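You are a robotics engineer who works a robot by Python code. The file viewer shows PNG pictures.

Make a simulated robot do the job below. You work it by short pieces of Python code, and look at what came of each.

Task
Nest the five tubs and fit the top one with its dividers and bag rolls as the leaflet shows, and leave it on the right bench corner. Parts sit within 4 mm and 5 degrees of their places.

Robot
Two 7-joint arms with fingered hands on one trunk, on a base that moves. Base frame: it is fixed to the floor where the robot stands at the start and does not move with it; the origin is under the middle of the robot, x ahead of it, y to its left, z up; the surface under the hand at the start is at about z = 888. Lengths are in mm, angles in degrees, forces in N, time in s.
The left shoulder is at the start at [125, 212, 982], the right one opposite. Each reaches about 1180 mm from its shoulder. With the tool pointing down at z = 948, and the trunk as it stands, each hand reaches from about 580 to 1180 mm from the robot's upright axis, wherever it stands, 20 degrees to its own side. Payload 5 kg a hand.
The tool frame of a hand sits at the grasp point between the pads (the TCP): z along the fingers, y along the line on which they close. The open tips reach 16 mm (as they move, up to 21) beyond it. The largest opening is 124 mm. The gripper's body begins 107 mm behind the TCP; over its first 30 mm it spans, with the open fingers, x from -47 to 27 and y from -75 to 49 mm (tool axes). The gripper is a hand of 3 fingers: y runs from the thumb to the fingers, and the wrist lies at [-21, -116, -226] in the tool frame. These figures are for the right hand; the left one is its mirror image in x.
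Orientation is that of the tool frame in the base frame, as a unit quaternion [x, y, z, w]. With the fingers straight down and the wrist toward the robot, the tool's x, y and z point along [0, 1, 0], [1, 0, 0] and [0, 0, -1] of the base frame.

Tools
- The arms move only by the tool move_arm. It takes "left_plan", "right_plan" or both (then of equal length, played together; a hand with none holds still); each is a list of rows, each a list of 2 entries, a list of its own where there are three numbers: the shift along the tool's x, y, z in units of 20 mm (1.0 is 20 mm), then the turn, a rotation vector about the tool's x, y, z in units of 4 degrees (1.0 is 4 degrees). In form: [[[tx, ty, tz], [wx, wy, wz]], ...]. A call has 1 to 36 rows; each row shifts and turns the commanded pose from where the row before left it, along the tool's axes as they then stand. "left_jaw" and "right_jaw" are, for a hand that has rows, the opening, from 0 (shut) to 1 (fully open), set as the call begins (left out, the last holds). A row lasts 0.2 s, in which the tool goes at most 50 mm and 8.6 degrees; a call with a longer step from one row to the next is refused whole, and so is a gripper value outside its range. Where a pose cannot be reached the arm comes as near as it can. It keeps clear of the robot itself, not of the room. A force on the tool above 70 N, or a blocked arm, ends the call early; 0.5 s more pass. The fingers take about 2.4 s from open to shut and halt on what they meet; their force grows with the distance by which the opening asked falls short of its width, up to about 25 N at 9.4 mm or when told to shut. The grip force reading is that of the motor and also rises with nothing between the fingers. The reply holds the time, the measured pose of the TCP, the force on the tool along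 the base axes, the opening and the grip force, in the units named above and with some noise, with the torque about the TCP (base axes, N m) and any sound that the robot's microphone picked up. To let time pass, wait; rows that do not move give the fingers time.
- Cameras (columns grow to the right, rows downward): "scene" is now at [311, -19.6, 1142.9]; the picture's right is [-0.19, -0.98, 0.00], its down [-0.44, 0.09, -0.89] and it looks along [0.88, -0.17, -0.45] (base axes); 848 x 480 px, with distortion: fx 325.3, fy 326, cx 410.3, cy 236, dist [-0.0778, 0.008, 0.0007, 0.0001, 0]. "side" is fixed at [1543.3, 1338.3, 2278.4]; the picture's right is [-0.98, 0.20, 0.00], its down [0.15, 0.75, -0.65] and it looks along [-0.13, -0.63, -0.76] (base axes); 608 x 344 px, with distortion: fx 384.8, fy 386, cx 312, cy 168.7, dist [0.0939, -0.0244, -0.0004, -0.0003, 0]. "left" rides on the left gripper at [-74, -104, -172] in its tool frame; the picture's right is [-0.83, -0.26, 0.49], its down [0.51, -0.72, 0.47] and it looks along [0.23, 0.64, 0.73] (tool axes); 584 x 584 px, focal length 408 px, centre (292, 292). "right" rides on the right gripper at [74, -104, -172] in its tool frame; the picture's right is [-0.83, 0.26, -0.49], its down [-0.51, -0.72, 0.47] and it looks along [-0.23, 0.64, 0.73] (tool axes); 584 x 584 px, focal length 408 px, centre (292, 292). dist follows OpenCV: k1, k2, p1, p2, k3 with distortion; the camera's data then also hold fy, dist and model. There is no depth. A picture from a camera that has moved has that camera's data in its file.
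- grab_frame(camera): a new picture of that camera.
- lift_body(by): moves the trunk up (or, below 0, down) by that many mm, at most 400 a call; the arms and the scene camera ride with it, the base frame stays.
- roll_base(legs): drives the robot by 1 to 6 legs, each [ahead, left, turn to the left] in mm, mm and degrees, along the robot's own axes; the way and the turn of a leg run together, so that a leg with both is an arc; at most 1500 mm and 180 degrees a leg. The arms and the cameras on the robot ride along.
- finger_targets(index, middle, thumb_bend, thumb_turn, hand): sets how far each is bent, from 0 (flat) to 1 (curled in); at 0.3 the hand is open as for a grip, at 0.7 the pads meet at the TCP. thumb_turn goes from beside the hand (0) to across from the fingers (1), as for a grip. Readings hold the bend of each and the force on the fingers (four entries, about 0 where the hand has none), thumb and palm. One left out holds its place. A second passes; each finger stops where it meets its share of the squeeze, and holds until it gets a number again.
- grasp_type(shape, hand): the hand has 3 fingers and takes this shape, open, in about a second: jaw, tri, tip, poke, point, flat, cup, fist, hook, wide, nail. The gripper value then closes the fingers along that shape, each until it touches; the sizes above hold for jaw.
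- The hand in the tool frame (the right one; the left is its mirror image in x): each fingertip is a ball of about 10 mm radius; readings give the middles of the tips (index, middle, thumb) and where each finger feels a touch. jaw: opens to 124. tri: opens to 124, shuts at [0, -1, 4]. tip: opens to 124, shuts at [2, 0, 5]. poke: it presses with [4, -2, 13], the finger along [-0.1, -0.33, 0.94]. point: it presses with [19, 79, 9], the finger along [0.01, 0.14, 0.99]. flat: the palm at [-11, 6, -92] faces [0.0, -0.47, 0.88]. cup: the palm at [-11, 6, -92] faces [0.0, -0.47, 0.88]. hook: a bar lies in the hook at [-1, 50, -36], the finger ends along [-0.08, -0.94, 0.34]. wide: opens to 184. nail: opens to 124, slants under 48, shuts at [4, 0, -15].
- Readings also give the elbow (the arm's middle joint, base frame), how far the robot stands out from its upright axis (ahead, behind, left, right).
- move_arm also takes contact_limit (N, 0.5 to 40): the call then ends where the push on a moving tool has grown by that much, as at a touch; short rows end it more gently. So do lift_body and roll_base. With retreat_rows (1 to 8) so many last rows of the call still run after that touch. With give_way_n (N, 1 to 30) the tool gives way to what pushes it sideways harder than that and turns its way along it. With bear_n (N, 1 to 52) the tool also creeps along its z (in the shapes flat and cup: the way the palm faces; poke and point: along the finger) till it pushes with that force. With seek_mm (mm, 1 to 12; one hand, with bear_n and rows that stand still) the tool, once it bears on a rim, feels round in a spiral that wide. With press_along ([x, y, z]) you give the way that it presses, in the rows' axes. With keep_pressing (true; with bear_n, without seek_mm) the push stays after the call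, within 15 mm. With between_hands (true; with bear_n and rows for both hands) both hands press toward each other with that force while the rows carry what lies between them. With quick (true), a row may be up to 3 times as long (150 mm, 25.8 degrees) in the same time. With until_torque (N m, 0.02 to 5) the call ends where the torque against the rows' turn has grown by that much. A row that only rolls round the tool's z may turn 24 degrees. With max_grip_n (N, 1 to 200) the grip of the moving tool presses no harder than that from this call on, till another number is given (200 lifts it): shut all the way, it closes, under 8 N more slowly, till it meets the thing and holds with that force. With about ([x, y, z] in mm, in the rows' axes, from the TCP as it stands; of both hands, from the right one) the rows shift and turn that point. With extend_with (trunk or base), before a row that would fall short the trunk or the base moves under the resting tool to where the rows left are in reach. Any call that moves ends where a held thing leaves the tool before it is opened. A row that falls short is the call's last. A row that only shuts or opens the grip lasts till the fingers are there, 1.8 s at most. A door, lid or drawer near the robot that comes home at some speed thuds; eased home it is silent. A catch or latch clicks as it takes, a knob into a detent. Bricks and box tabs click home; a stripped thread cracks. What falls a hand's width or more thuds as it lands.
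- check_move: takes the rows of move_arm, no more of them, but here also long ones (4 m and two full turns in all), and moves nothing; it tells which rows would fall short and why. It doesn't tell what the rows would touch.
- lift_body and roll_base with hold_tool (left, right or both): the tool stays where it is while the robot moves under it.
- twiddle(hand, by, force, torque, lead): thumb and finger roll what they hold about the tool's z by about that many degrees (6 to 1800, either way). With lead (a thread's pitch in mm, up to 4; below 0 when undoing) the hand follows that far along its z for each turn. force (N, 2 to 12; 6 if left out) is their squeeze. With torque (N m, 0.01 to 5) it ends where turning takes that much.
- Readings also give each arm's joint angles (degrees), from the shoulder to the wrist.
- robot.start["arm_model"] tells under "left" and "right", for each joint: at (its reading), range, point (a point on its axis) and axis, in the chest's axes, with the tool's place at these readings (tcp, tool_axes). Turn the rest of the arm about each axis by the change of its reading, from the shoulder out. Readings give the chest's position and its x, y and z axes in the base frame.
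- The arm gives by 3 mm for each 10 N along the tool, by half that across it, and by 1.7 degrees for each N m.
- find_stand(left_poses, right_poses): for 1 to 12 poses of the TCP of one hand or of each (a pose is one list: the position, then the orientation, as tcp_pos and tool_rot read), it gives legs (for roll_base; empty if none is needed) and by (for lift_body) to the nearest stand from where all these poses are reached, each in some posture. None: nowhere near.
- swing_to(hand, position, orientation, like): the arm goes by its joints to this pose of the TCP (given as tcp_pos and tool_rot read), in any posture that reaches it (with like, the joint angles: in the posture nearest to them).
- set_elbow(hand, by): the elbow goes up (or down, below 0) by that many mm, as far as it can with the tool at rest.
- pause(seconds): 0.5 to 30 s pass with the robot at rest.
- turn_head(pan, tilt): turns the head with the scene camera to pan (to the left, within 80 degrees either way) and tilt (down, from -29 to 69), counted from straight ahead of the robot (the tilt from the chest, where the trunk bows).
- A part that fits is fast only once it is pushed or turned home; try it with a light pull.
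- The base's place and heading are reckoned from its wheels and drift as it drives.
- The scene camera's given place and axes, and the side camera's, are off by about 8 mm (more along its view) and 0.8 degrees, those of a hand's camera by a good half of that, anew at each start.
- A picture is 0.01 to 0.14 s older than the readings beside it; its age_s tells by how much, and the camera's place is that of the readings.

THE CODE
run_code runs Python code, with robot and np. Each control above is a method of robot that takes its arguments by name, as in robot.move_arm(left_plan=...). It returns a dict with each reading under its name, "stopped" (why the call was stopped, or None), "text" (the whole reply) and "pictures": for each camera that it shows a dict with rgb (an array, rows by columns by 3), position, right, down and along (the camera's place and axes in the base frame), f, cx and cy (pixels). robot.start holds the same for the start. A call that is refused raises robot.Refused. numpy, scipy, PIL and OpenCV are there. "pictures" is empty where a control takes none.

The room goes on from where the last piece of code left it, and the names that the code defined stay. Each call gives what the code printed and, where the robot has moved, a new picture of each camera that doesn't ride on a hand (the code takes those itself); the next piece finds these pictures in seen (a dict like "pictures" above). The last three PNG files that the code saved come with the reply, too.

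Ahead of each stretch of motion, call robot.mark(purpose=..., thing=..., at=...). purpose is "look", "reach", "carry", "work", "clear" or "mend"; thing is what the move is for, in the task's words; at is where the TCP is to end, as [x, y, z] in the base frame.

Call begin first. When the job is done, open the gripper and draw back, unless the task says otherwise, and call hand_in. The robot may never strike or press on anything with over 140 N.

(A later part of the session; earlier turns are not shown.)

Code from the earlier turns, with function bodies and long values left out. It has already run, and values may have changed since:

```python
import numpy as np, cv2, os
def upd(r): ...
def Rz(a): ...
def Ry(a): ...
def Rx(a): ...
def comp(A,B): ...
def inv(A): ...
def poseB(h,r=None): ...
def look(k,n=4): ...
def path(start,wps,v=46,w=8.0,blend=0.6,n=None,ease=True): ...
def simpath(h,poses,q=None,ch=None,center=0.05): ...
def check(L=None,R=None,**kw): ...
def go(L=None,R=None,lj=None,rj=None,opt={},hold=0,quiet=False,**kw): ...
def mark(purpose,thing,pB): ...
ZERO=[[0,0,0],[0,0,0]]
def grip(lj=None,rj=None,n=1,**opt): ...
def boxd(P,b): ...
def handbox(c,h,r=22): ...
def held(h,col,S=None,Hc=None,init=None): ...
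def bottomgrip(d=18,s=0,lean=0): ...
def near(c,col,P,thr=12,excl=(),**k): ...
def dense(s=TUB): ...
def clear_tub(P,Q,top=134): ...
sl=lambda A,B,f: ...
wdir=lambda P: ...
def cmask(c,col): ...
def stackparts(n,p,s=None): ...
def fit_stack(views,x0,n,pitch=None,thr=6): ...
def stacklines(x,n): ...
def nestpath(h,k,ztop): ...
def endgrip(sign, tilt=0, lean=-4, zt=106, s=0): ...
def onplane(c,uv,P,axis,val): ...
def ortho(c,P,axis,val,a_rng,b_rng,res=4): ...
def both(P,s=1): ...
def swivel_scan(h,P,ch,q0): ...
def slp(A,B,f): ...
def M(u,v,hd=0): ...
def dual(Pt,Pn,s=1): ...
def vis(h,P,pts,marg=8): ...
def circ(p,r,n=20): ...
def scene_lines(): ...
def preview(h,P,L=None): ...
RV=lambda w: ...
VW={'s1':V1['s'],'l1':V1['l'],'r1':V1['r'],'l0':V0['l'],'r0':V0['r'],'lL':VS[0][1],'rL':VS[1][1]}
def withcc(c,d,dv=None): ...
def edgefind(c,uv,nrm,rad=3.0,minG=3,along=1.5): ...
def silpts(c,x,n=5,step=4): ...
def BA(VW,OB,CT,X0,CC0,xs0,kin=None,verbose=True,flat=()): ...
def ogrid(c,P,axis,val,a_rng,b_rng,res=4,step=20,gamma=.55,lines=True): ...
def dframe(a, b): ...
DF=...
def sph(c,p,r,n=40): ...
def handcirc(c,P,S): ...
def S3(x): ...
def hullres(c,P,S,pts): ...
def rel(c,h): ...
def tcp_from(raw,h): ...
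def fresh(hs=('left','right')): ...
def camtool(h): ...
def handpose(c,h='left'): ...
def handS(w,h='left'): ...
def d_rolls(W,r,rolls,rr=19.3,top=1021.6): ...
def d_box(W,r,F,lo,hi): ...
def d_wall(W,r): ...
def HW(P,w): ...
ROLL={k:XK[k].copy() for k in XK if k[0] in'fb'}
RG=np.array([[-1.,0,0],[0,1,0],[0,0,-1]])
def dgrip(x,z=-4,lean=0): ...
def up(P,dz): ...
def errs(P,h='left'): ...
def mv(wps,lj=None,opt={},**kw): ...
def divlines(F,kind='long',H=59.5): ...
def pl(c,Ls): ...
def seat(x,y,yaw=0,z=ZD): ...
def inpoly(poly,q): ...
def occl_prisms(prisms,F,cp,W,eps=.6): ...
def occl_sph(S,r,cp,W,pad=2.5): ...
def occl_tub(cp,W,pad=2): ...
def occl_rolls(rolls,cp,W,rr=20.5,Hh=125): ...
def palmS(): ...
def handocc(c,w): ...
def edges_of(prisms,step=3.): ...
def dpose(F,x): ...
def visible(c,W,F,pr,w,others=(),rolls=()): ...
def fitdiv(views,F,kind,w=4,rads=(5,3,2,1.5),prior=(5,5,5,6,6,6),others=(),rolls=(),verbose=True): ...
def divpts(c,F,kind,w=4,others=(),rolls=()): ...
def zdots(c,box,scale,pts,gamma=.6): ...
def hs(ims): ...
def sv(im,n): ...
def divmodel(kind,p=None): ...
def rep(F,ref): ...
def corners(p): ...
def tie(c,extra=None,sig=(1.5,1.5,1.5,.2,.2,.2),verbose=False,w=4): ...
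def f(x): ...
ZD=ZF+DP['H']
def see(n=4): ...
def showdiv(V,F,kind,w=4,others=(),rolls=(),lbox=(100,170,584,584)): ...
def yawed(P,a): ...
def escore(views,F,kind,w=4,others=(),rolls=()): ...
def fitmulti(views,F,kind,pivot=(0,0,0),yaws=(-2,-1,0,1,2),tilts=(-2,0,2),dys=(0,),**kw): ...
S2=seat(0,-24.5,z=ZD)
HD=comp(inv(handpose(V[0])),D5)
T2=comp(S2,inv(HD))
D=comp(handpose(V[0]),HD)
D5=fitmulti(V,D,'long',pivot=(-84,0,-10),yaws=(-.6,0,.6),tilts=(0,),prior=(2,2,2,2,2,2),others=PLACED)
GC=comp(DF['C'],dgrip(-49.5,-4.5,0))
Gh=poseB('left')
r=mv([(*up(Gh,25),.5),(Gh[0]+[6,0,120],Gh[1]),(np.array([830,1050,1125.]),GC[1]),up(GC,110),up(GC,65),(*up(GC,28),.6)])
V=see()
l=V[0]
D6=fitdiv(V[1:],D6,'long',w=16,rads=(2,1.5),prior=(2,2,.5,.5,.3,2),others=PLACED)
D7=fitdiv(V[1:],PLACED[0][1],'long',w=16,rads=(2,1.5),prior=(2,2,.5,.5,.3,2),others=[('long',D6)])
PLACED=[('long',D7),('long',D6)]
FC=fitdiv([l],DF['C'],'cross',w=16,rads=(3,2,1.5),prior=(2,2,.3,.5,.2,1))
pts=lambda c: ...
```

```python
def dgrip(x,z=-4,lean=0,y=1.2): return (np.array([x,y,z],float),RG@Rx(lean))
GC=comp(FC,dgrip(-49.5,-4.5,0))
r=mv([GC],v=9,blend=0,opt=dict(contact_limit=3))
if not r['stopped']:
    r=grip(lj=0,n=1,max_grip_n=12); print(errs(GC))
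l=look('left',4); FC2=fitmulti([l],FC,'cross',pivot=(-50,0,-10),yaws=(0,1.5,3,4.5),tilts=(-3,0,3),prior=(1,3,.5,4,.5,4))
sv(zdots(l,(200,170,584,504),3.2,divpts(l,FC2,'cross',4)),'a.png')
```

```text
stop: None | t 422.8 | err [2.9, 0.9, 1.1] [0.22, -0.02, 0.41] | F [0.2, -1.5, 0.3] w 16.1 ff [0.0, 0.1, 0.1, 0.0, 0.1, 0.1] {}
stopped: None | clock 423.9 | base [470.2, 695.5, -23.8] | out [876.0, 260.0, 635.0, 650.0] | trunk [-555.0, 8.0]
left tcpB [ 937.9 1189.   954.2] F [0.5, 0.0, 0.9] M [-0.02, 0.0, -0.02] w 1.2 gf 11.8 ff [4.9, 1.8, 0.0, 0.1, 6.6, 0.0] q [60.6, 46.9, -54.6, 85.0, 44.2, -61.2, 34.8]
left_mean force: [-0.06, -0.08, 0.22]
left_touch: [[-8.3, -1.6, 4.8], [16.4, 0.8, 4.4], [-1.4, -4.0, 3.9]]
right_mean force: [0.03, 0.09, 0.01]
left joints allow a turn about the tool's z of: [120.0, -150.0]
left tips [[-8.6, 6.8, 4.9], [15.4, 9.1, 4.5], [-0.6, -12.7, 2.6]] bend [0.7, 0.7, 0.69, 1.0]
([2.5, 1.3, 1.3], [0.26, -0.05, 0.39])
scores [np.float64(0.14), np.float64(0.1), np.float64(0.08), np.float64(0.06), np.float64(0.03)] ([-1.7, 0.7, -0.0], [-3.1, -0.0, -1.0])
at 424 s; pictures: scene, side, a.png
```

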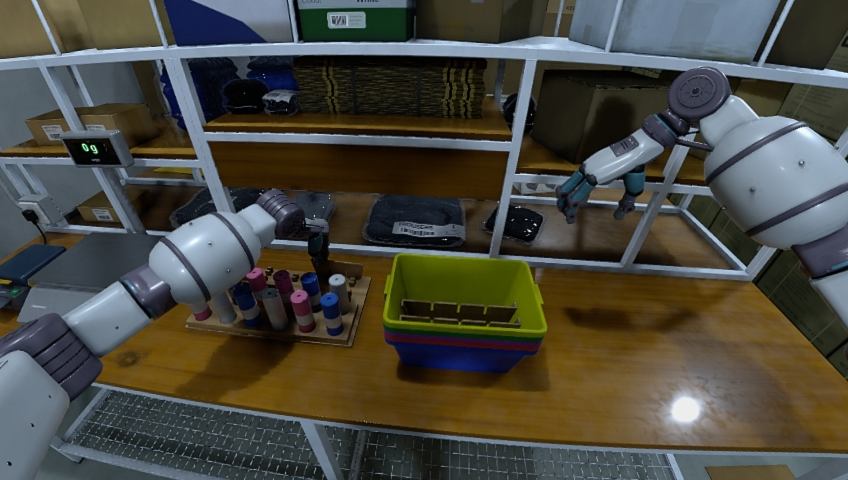

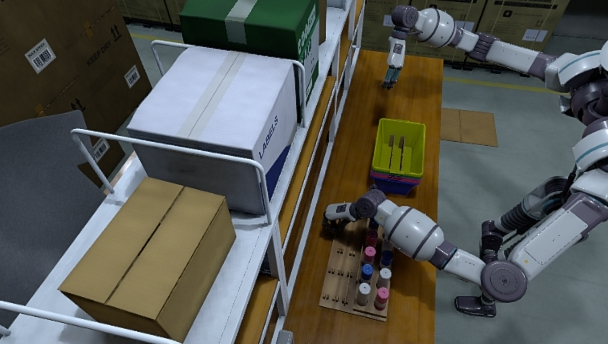

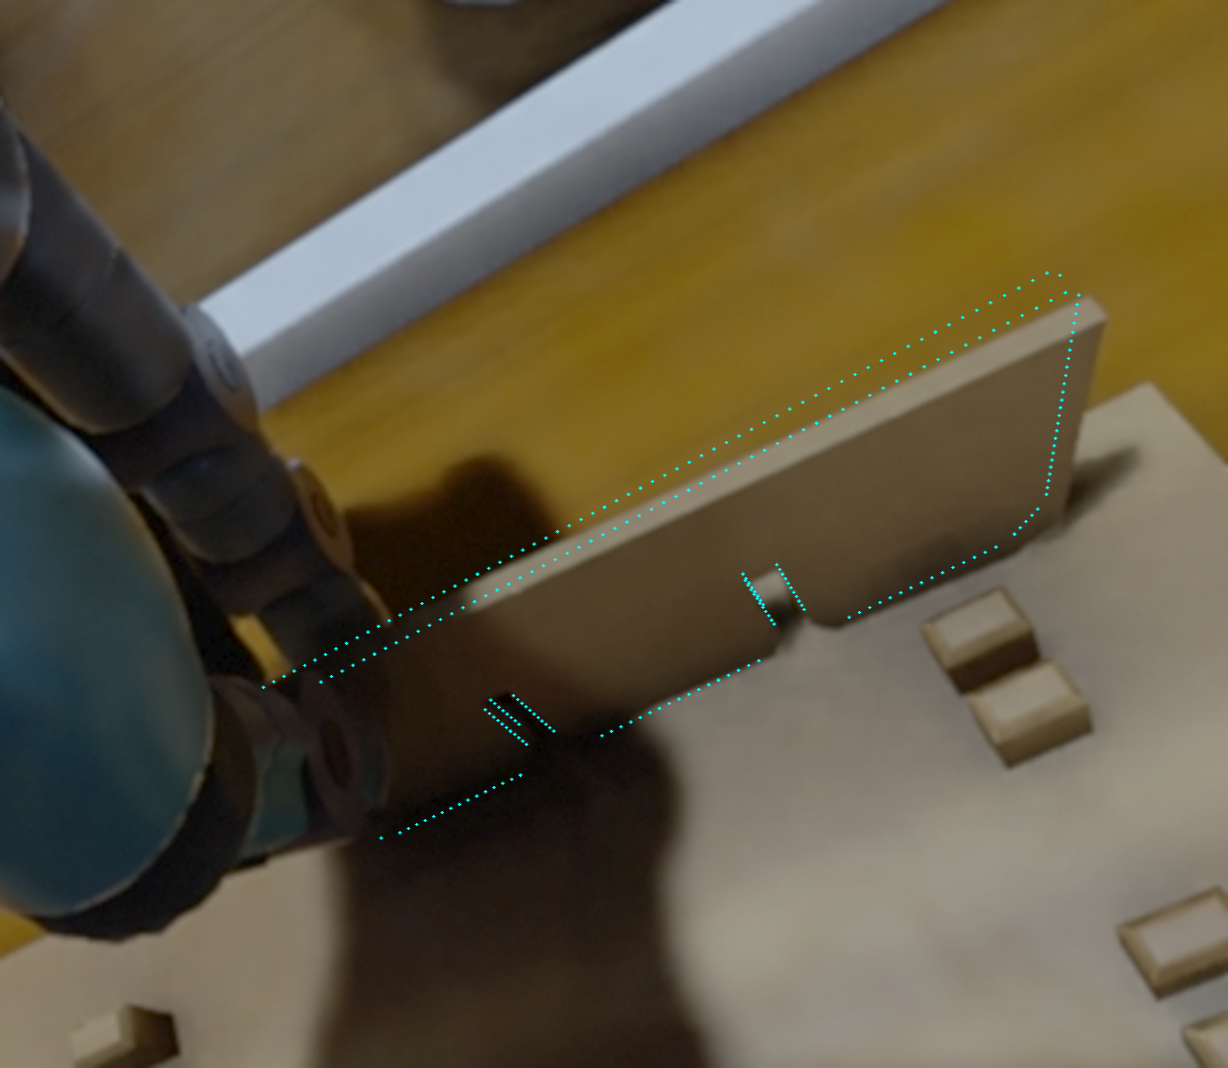

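```python
fresh(); Gh=poseB('left'); HD=comp(inv(Gh),comp(FC,(np.array([0,-1.5,0]),Rz(-3))))
XO=0.6; YO=-0.7
SC=seat(XO,YO,-90,z=ZD); T3=comp(SC,inv(HD)); print(T3[0],d_wall(*HW(T3,14)))
W3=[(*up(Gh,25),.5),(Gh[0]+[-5,0,140],sl(Gh[1],T3[1],.05)),(np.array([880,1060,1170.]),sl(Gh[1],T3[1],.45)),(np.array([T3[0][0]+5,T3[0][1]+25,1170]),sl(Gh[1],T3[1],.97)),(np.array([T3[0][0],T3[0][1],1135]),T3[1]),(*up(T3,72),.7)]
o=simpath('left',path(Gh,W3)+[T3]); print([x[0].round().tolist() for x in o[::4]],max(x[1] for x in o),o[-1][0].round(),o[-1][3][3].round())
check(L=W3)
```

```text
[ 799.3  797.7 1002.3] 3.1636950090440976
[[61.0, 47.0, -55.0, 86.0, 45.0, -62.0, 35.0], [70.0, 50.0, -53.0, 92.0, 57.0, -70.0, 24.0], [76.0, 47.0, -55.0, 96.0, 75.0, -72.0, 2.0], [79.0, 36.0, -59.0, 96.0, 86.0, -75.0, -18.0], [76.0, 28.0, -65.0, 93.0, 88.0, -71.0, -29.0]] 0.00029366609979086756 [ 71.  28. -67.  91.  85. -66. -33.] [ 526. 1253. 1180.]
18 rows: every row is in reach
left fingertips at the last pose, as now bent (base frame): [[1051.0, 375.0, 1069.0], [1074.0, 365.0, 1071.0], [1067.0, 391.0, 1071.0]]
at 424 s; pictures: scene, side
```

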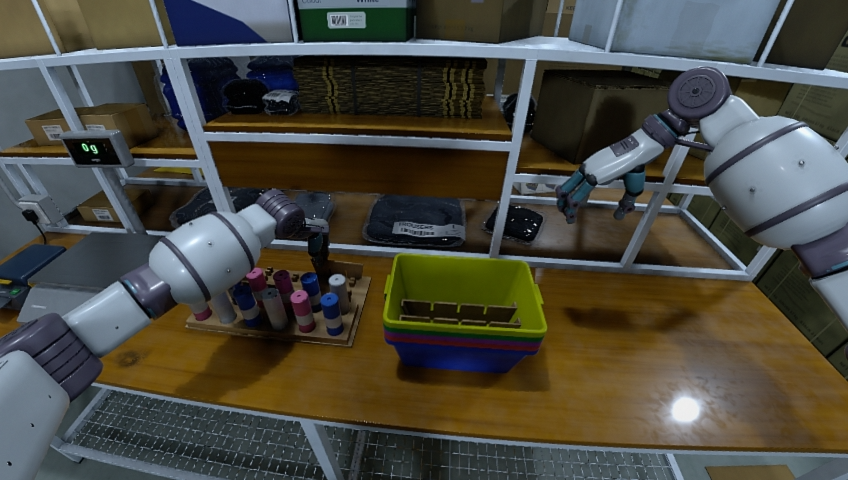

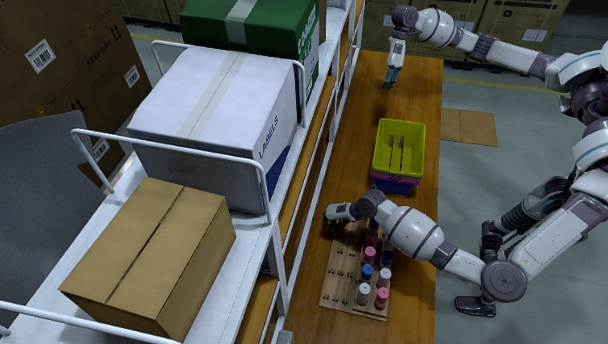

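```python
mark('carry','cross divider',T3[0])
r=mv(W3)
V=see(); D=comp(handpose(V[0]),HD)
D5=fitmulti(V,D,'cross',pivot=(-50,0,-10),yaws=(-4,-2.5,-1,0.5,2,3.5,5,6.5,8),tilts=(-6,-4,-2,0,2,4),dys=(-1.5,0,1.5),prior=(2,3,2,4,2,4),others=PLACED); print(rep(D5,SC))
showdiv(V,D5,'cross',others=PLACED,lbox=(150,150,584,584))
```

```text
stop: None | t 428.0 | err [-0.0, -3.5, -0.4] [-0.04, -0.07, -0.14] | F [-0.6, -1.2, -0.4] w 1.2 ff [7.3, 3.3, 0.1, 0.1, 10.6, 0.0] {}
scores [np.float64(0.61), np.float64(0.61), np.float64(0.61), np.float64(0.61), np.float64(0.61)] ([-1.4, 0.6, 0.4], [-3.3, 0.0, -1.1])
([-1.2, 4.0, 71.9], [-3.2, 0.1, -1.2])
at 428 s; pictures: scene, side, a.png, b.png
```

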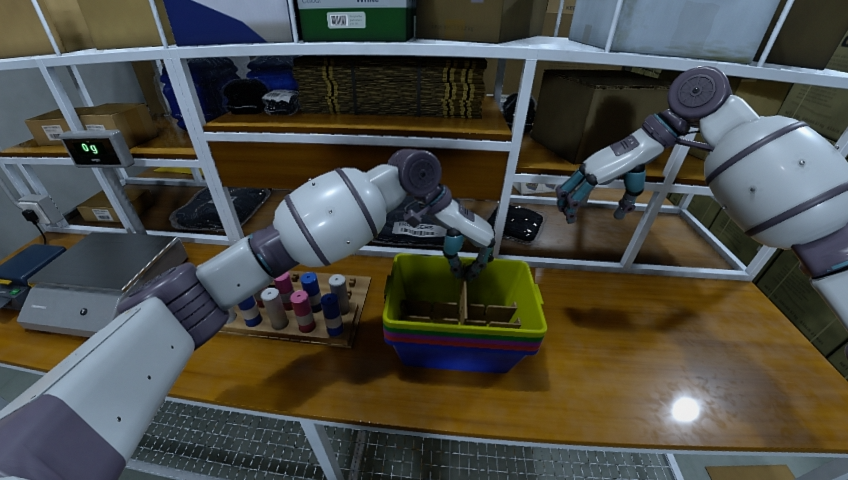

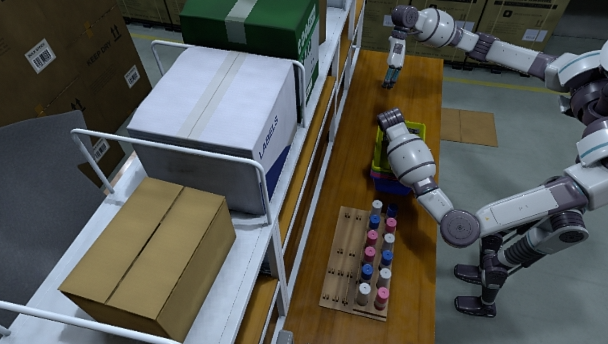

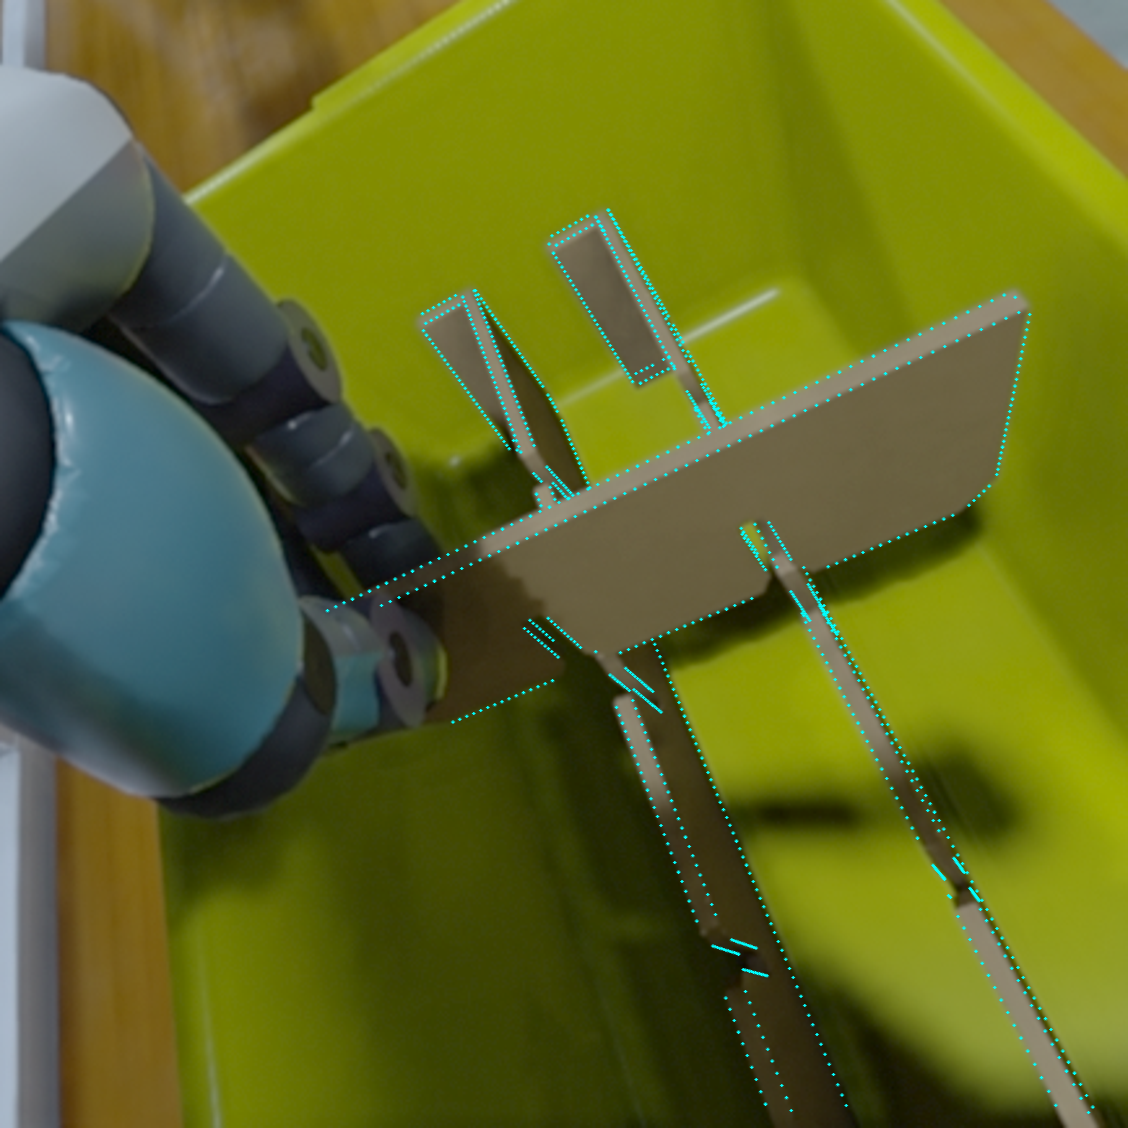

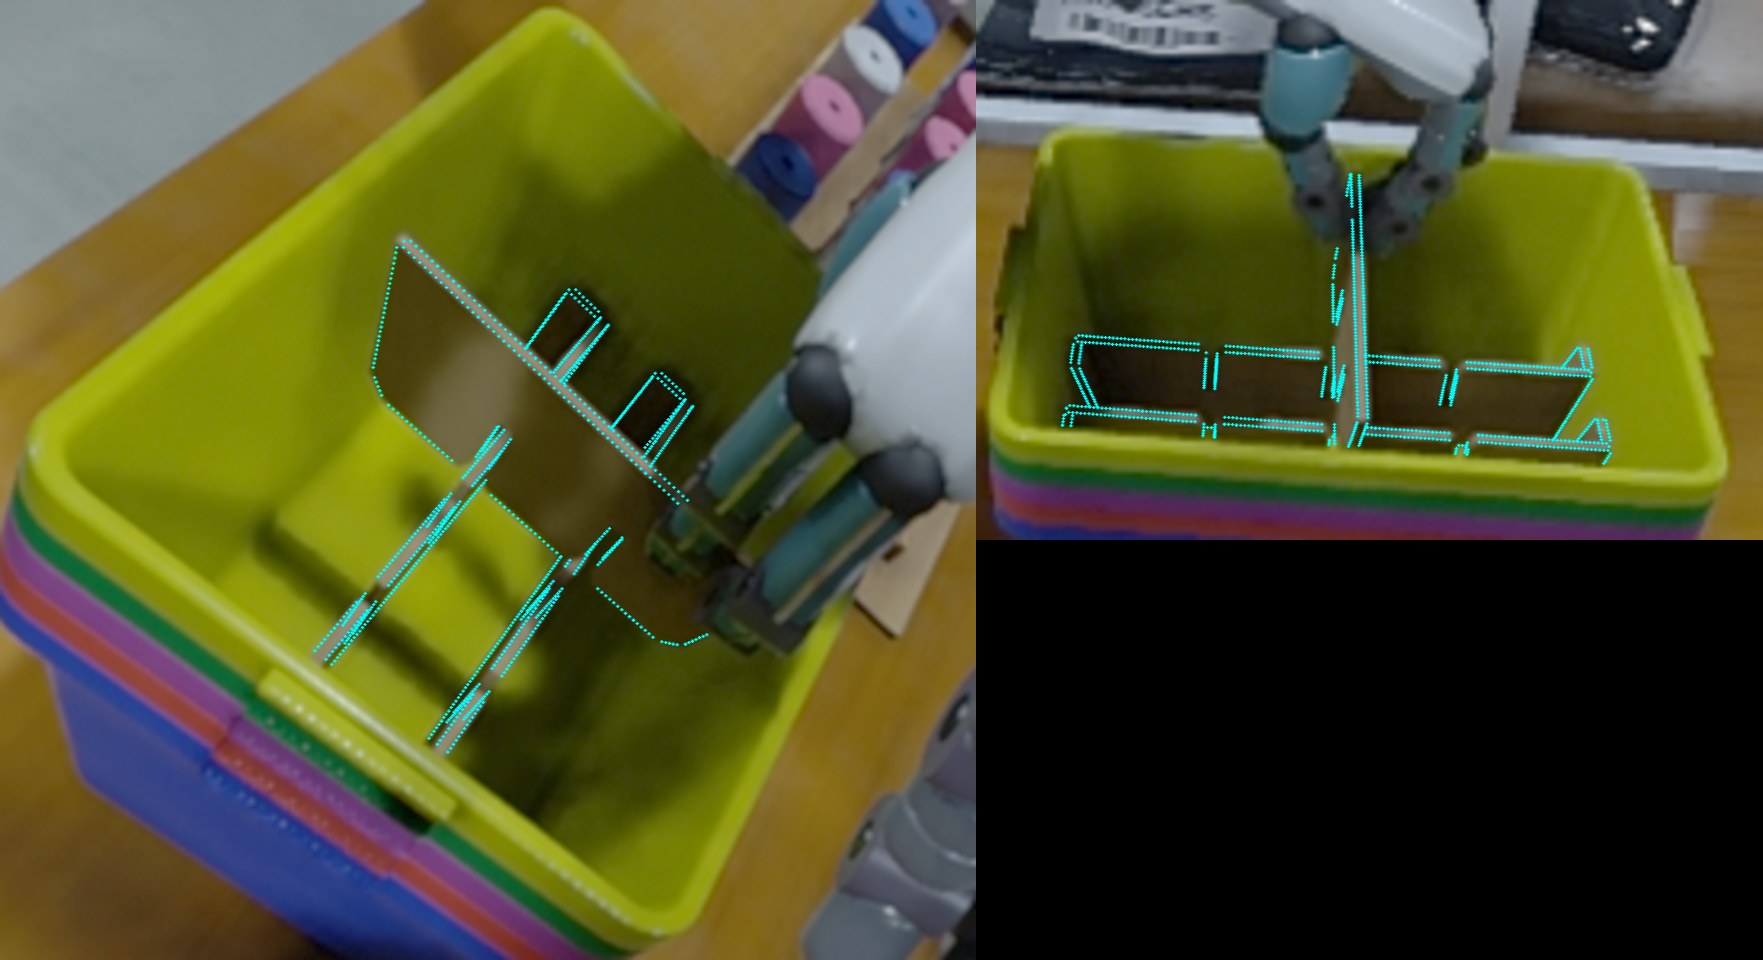

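```python
O=np.array([1.7,-2.1,0.])
def mv(wps,lj=None,opt={},k=.75,**kw):
    global O
    fresh(('left',)); P=poseB('left'); st=(P[0]-k*O,P[1])
    r=go(L=wps,lj=lj,opt=opt,quiet=True,start={'left':st},**kw)
    e=errs(wps[-1]); O=np.array(e[0])+(1-k)*O
    if r['stopped']: O[2]=0
    O=np.clip(O,-4,4)
    print('stop:',r['stopped'] and r['stopped'][:70],'| t',r['clock'],'| err',*e,'| F',r['left_wrist_force'],'w',r['left_grip_width'],'ff',r['left_finger forces'],{k_:v for k_,v in r.items() if 'sound' in k_ or 'heard' in k_}); return r
def refit(V,PL):
    out=[]
    for i,(kind,F) in enumerate(PL):
        out.append((kind,fitdiv(V,F,kind,rads=(2,1.5),prior=(2,2,.5,.7,.3,1),others=PL[:i]+PL[i+1:],verbose=False))); print(kind,rep(out[-1][1],seat(0,0,0 if kind=='long' else -90,z=ZD)))
    return out
refit(V,PLACED+[('cross',D5)])
HD=comp(inv(handpose(V[0])),D5); SC=seat(.4,-.6,-90,z=ZD); T3=comp(SC,inv(HD)); print(d_wall(*HW(T3,14)))
r=mv([up(T3,58),up(T3,38)],v=18)
V=see(); D=comp(handpose(V[0]),HD); D5=fitdiv(V,D,'cross',rads=(3,2,1.5),prior=(2,2,2,2,2,2),others=PLACED); print(rep(D5,SC))
showdiv(V,D5,'cross',others=PLACED,lbox=(150,150,584,584))
```

```text
long ([0.1, 22.6, -1.1], [0.1, -0.2, -0.1])
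long ([1.1, -23.7, 0.1], [-0.1, 0.3, -0.1])
cross ([-0.5, 4.6, 71.9], [-3.2, 0.1, -1.2])
4.196558481123034
stop: None | t 429.1 | err [-0.9, 2.6, -0.4] [0.12, 0.13, -0.32] | F [-0.2, 0.4, 0.1] w 1.2 ff [7.3, 3.1, 0.0, 0.0, 10.5, 0.0] {}
fit [0.05, 0.7, -1.08, -0.23, 0.23, -0.02] [('left', 139, 0.27), ('right', 153, 0.26), ('scene', 93, 0.41)]
([0.8, -2.2, 36.6], [-0.4, 0.1, -0.3])
at 429 s; pictures: scene, side, a.png, b.png
```

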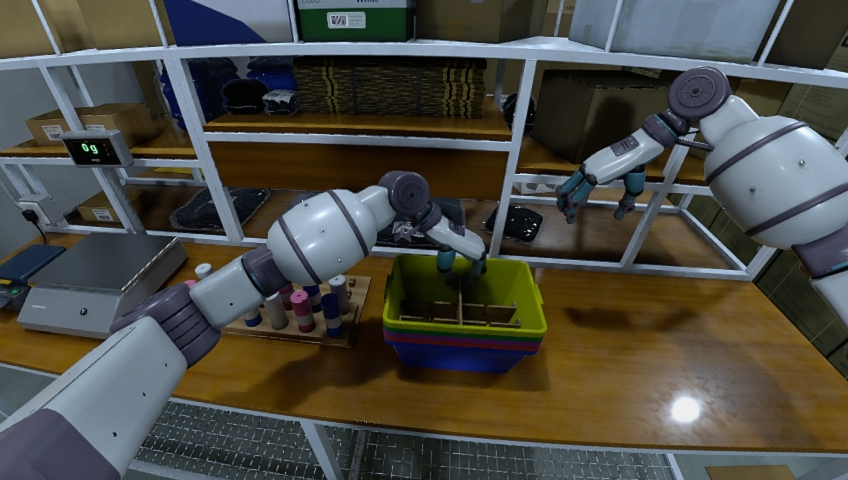

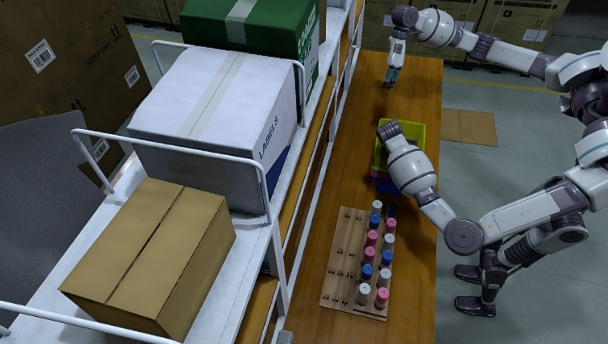

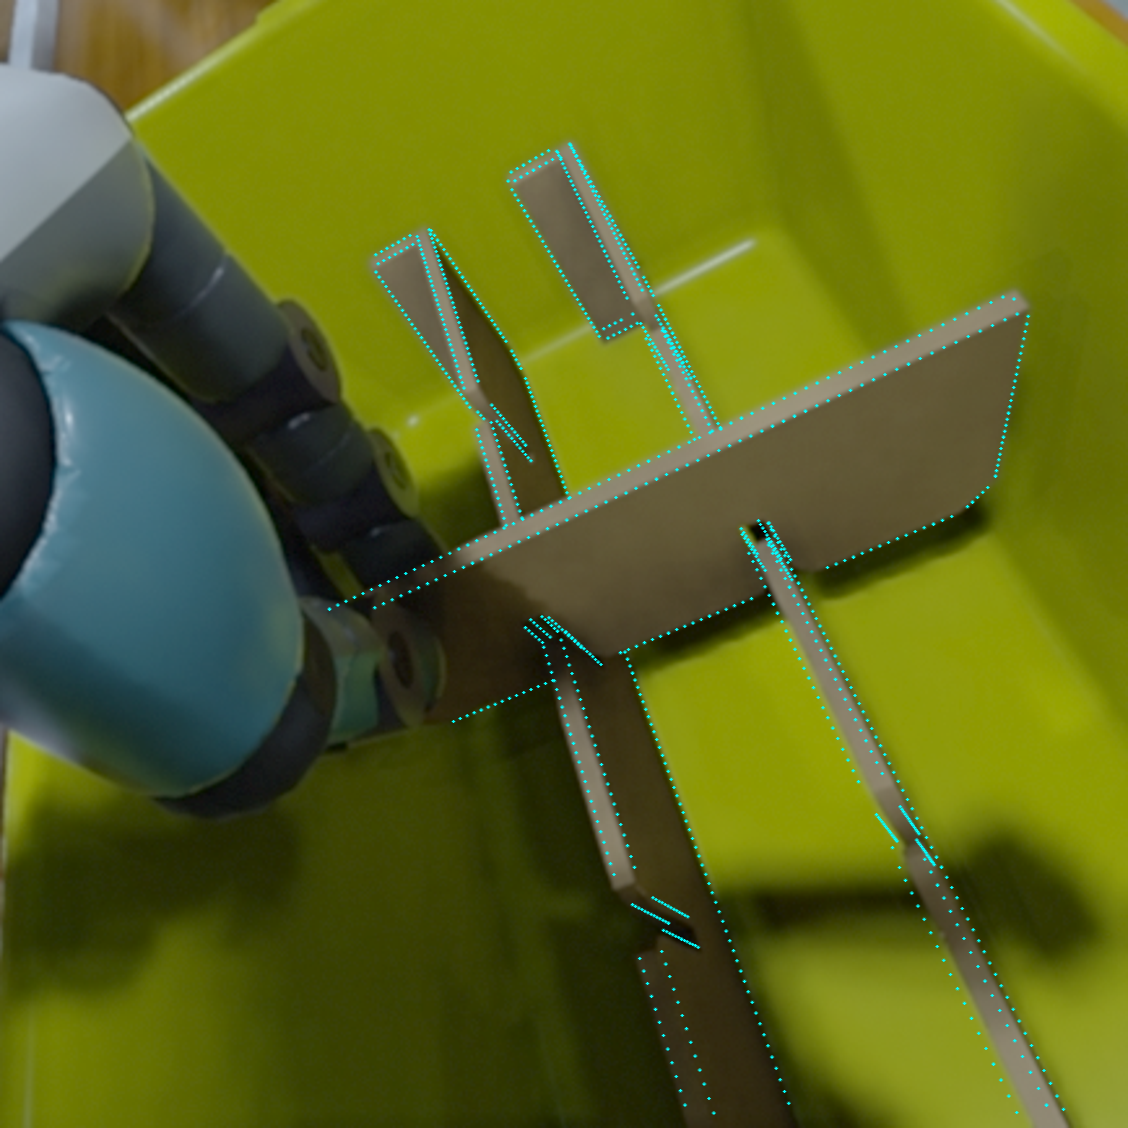

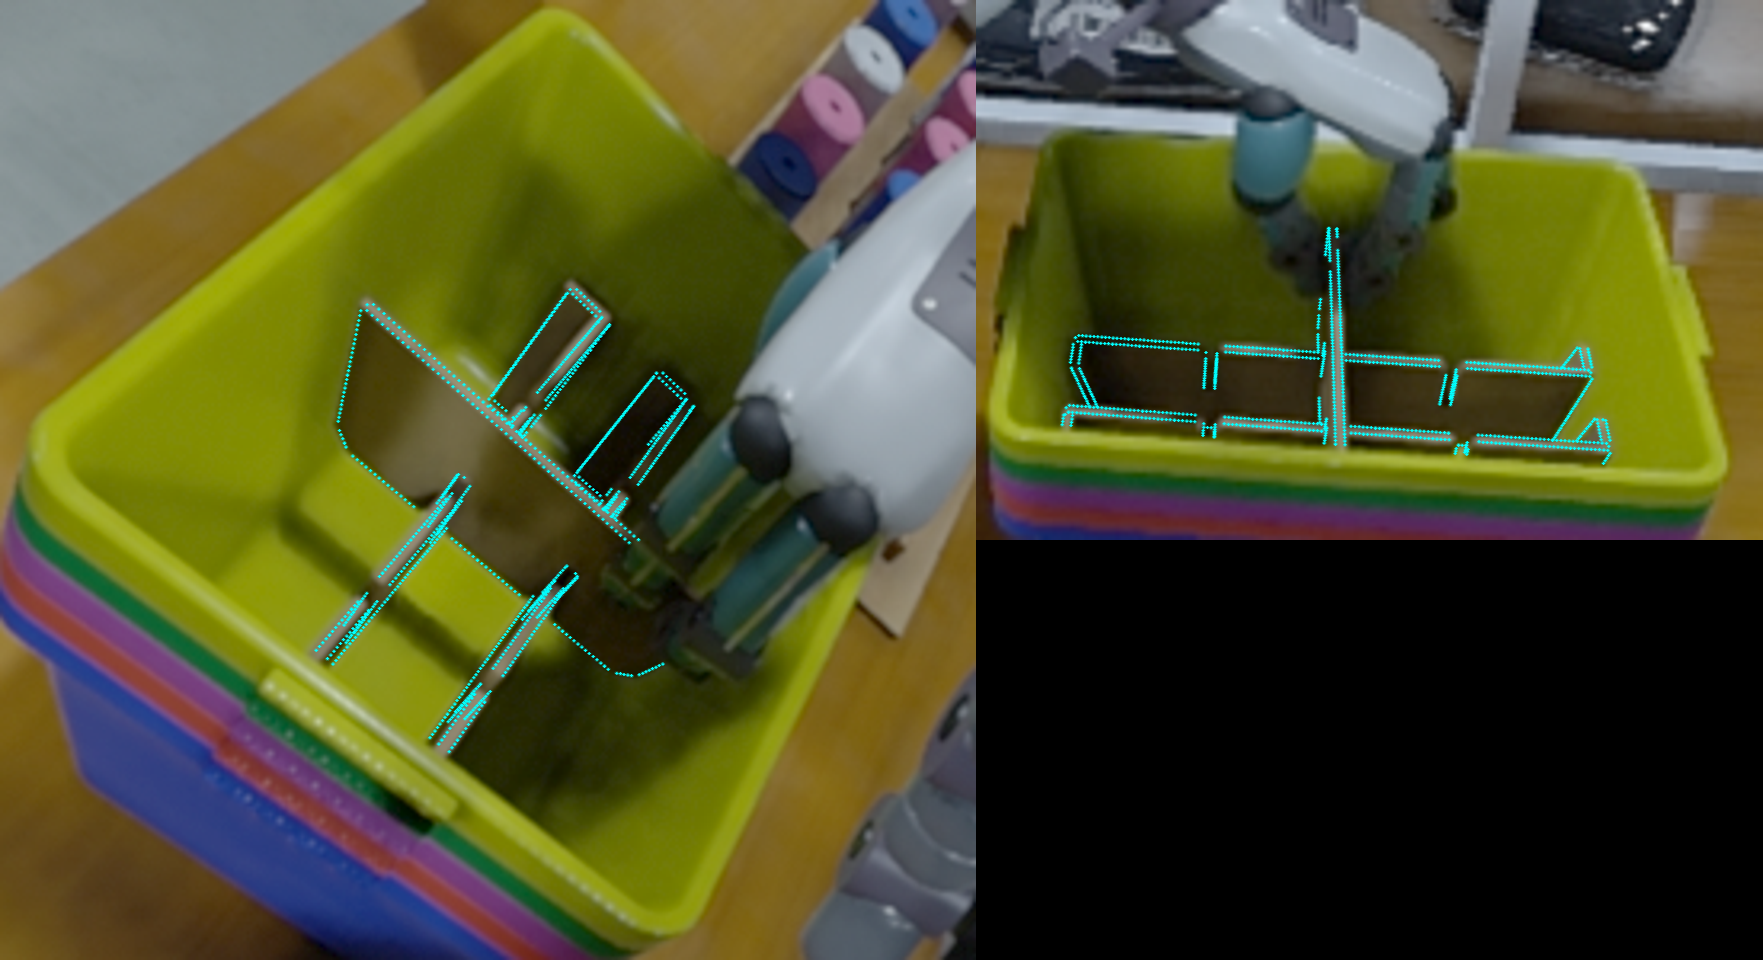

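```python
HD=comp(inv(handpose(V[0])),D5); T3=comp(SC,inv(HD))
r=mv([up(T3,31),up(T3,-3)],v=4,blend=0,k=.6,opt=dict(contact_limit=3))
V=see(); D=comp(handpose(V[0]),HD); D5=fitdiv(V,D,'cross',rads=(3,2,1.5),prior=(2,2,2,2,2,2),others=PLACED); print(rep(D5,D),rep(D5,SC))
PL2=refit(V,PLACED+[('cross',D5)])
showdiv(V,D5,'cross',others=PL2[:2],lbox=(150,100,584,584))
```

```text
stop: stopped in row 11 (left hand): the force on the tool changed by as muc | t 432.1 | err [-0.1, 0.3, 3.9] [-0.09, -0.2, 0.22] | F [1.2, -0.3, 0.8] w 1.2 ff [7.7, 3.4, 0.1, 0.0, 11.1, 0.1] {}
fit [0.24, 0.27, -0.18, -0.42, -0.38, -0.11] [('left', 125, 0.28), ('right', 108, 0.32), ('scene', 49, 0.25)]
([0.2, 0.3, -0.2], [-0.4, -0.4, -0.1]) ([0.4, 0.2, 0.6], [-0.3, -0.2, 0.1])
long ([1.3, 23.8, -0.4], [0.6, -0.2, -0.1])
long ([1.1, -23.9, 0.6], [-0.1, 0.0, -0.0])
cross ([1.0, 0.6, 0.6], [-0.3, -0.2, 0.1])
at 432 s; pictures: scene, side, a.png, b.png
```

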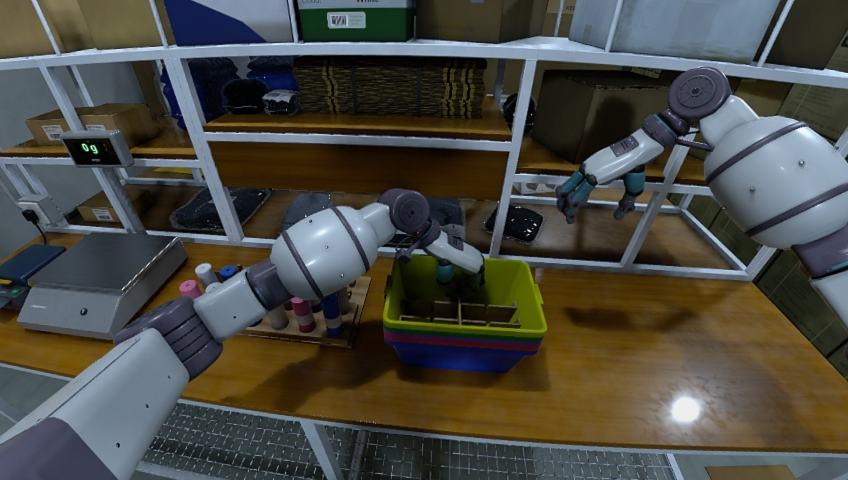

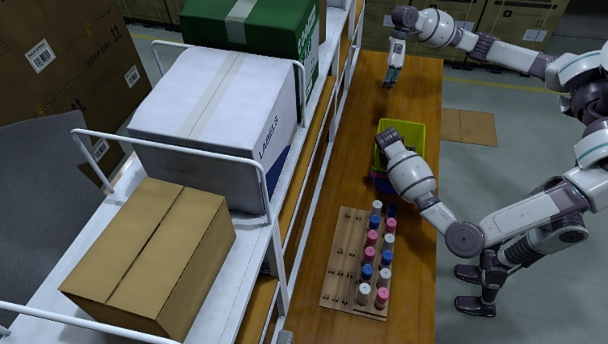

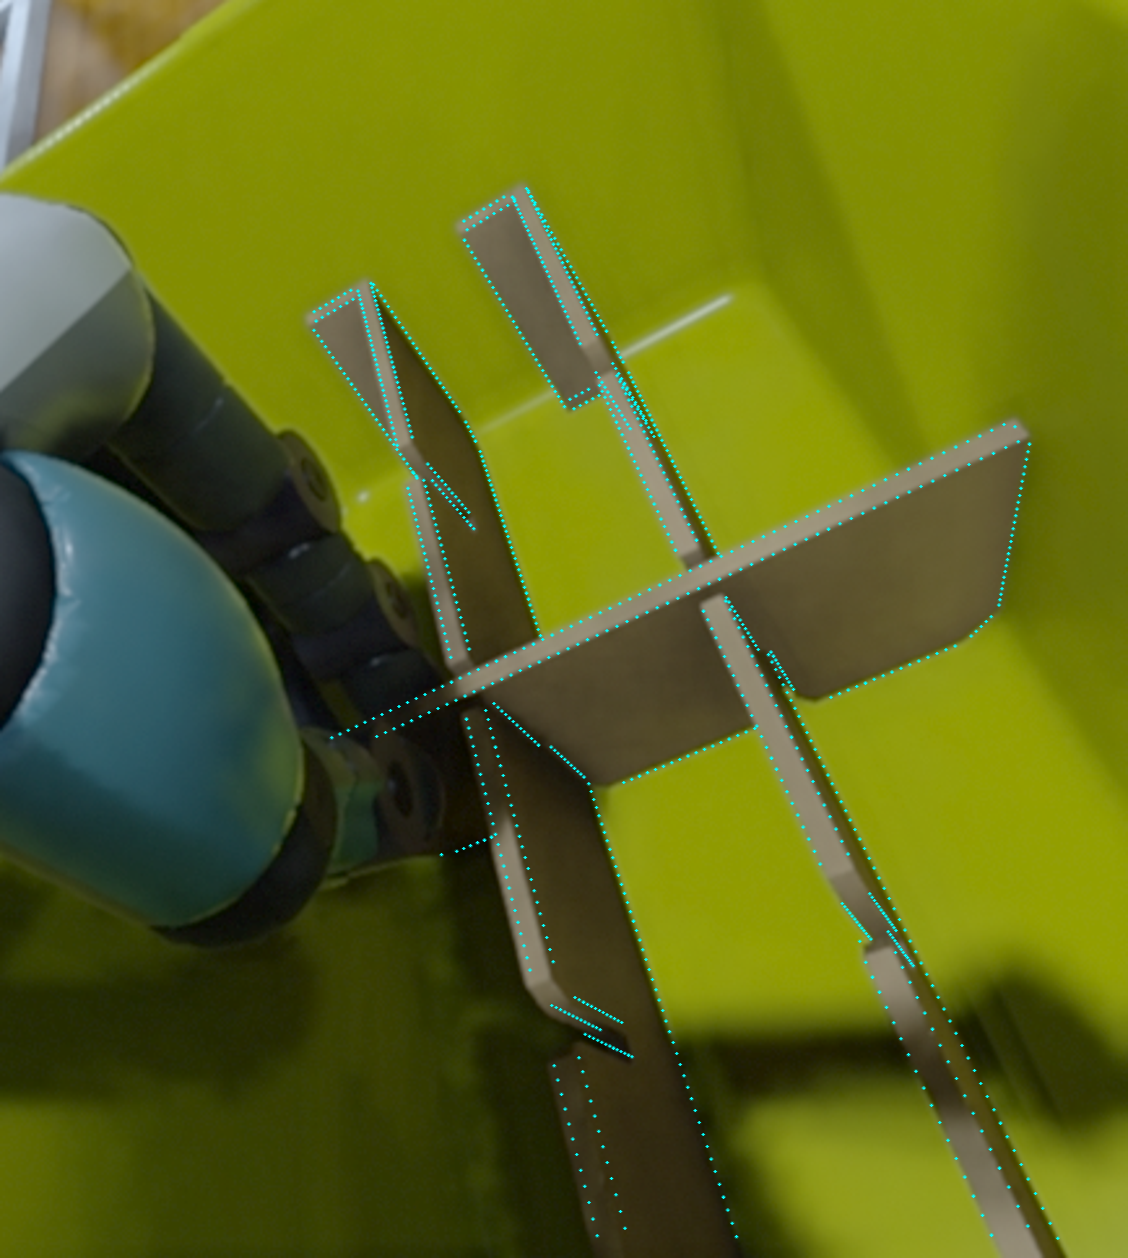

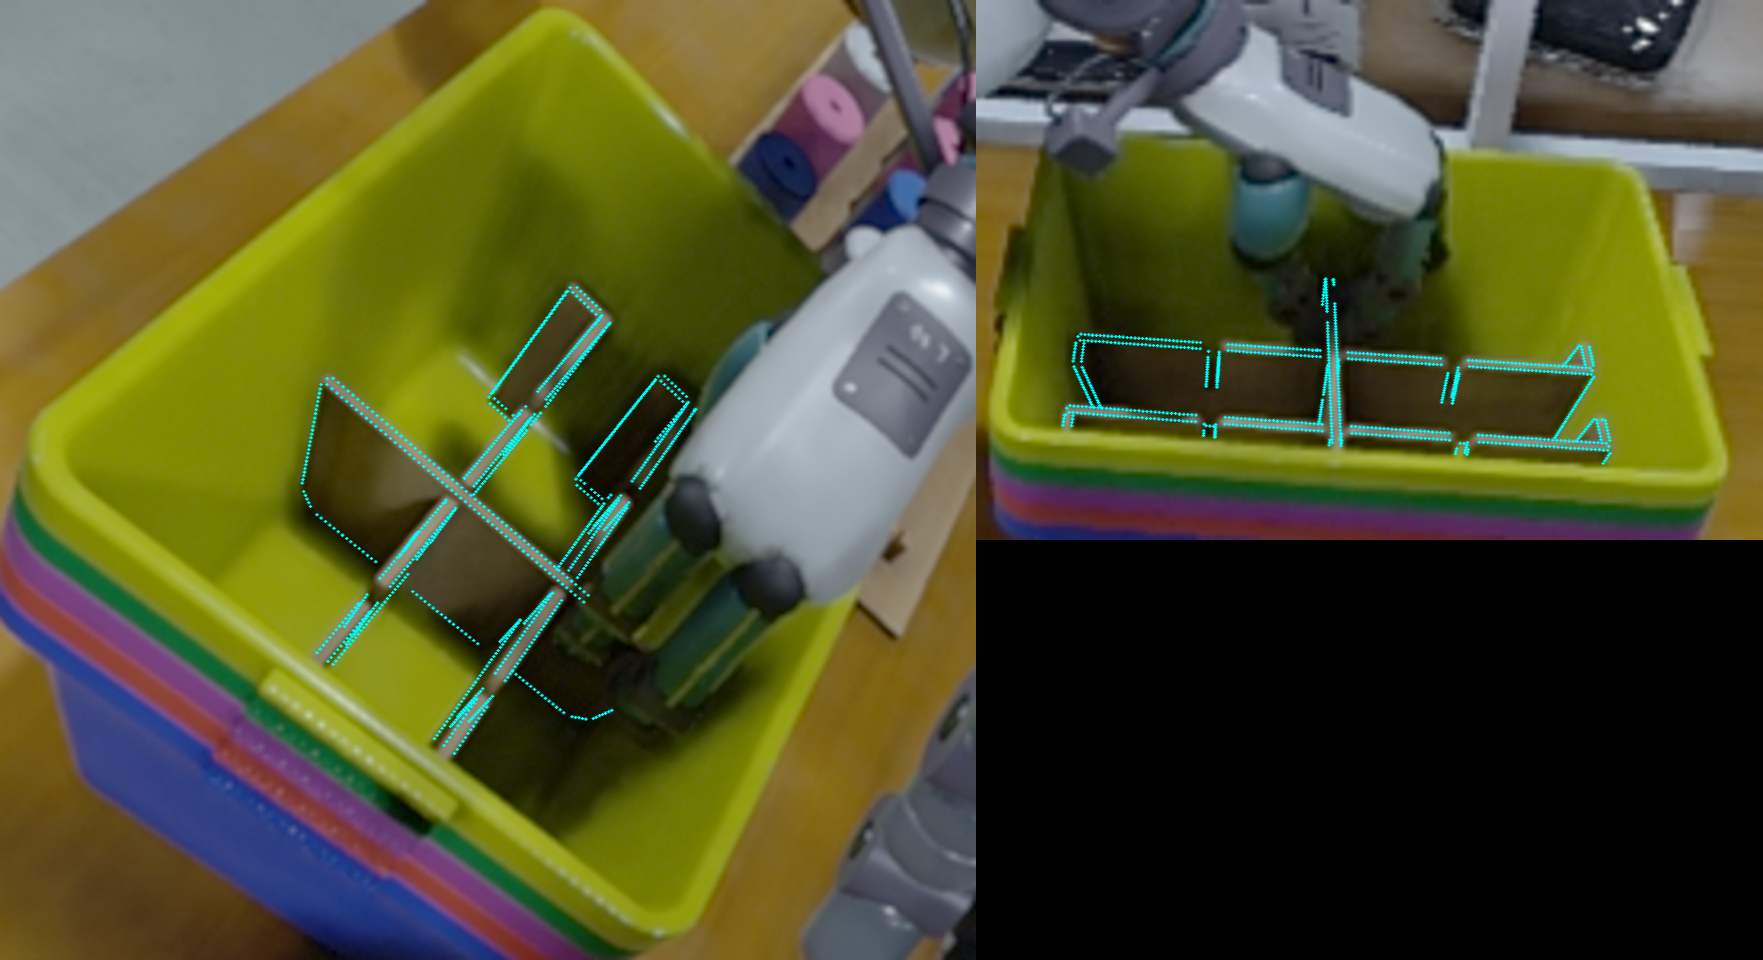

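```python
PLACED=PL2
DF['B']=comp(DF['L1'],(np.array([-133,-34.2,0]),np.eye(3))); DF['A']=comp(DF['L1'],(np.array([-221,-4.7,0]),np.eye(3)))
RL=list(ROLL.values())
for lean in(-6,-3,0,3):
  for tilt in(0,4,8):
    out=[]
    for x in np.arange(34,50,1.):
        g=dgrip(x,-2.5,lean); G=comp(DF['B'],(g[0],g[1]@Ry(tilt)))
        out.append((round(float(min(d_rolls(*HW(up(G,dz),w),RL) for dz in(0,10,25,45,65) for w in(2,13))),1),x))
    print(lean,tilt,max(out),end=' | ')
  print()
Vb=[VW['l1'],VW['l2'],VW['l4']]
sv(np.vstack([ogrid(c_,DF['L1'],2,0,(-320,0),(20,-70),4.5,10,gamma=.45) for c_ in Vb]),'a.png')
```

```text
-6 0 (0.6, np.float64(43.0)) | -6 4 (-1.3, np.float64(39.0)) | -6 8 (-3.4, np.float64(36.0)) | 
-3 0 (0.4, np.float64(42.0)) | -3 4 (-1.7, np.float64(39.0)) | -3 8 (-3.9, np.float64(36.0)) | 
0 0 (0.1, np.float64(42.0)) | 0 4 (-1.9, np.float64(39.0)) | 0 8 (-4.2, np.float64(36.0)) | 
3 0 (-0.2, np.float64(42.0)) | 3 4 (-2.2, np.float64(39.0)) | 3 8 (-4.2, np.float64(36.0)) |
at 432 s; pictures: a.png
```

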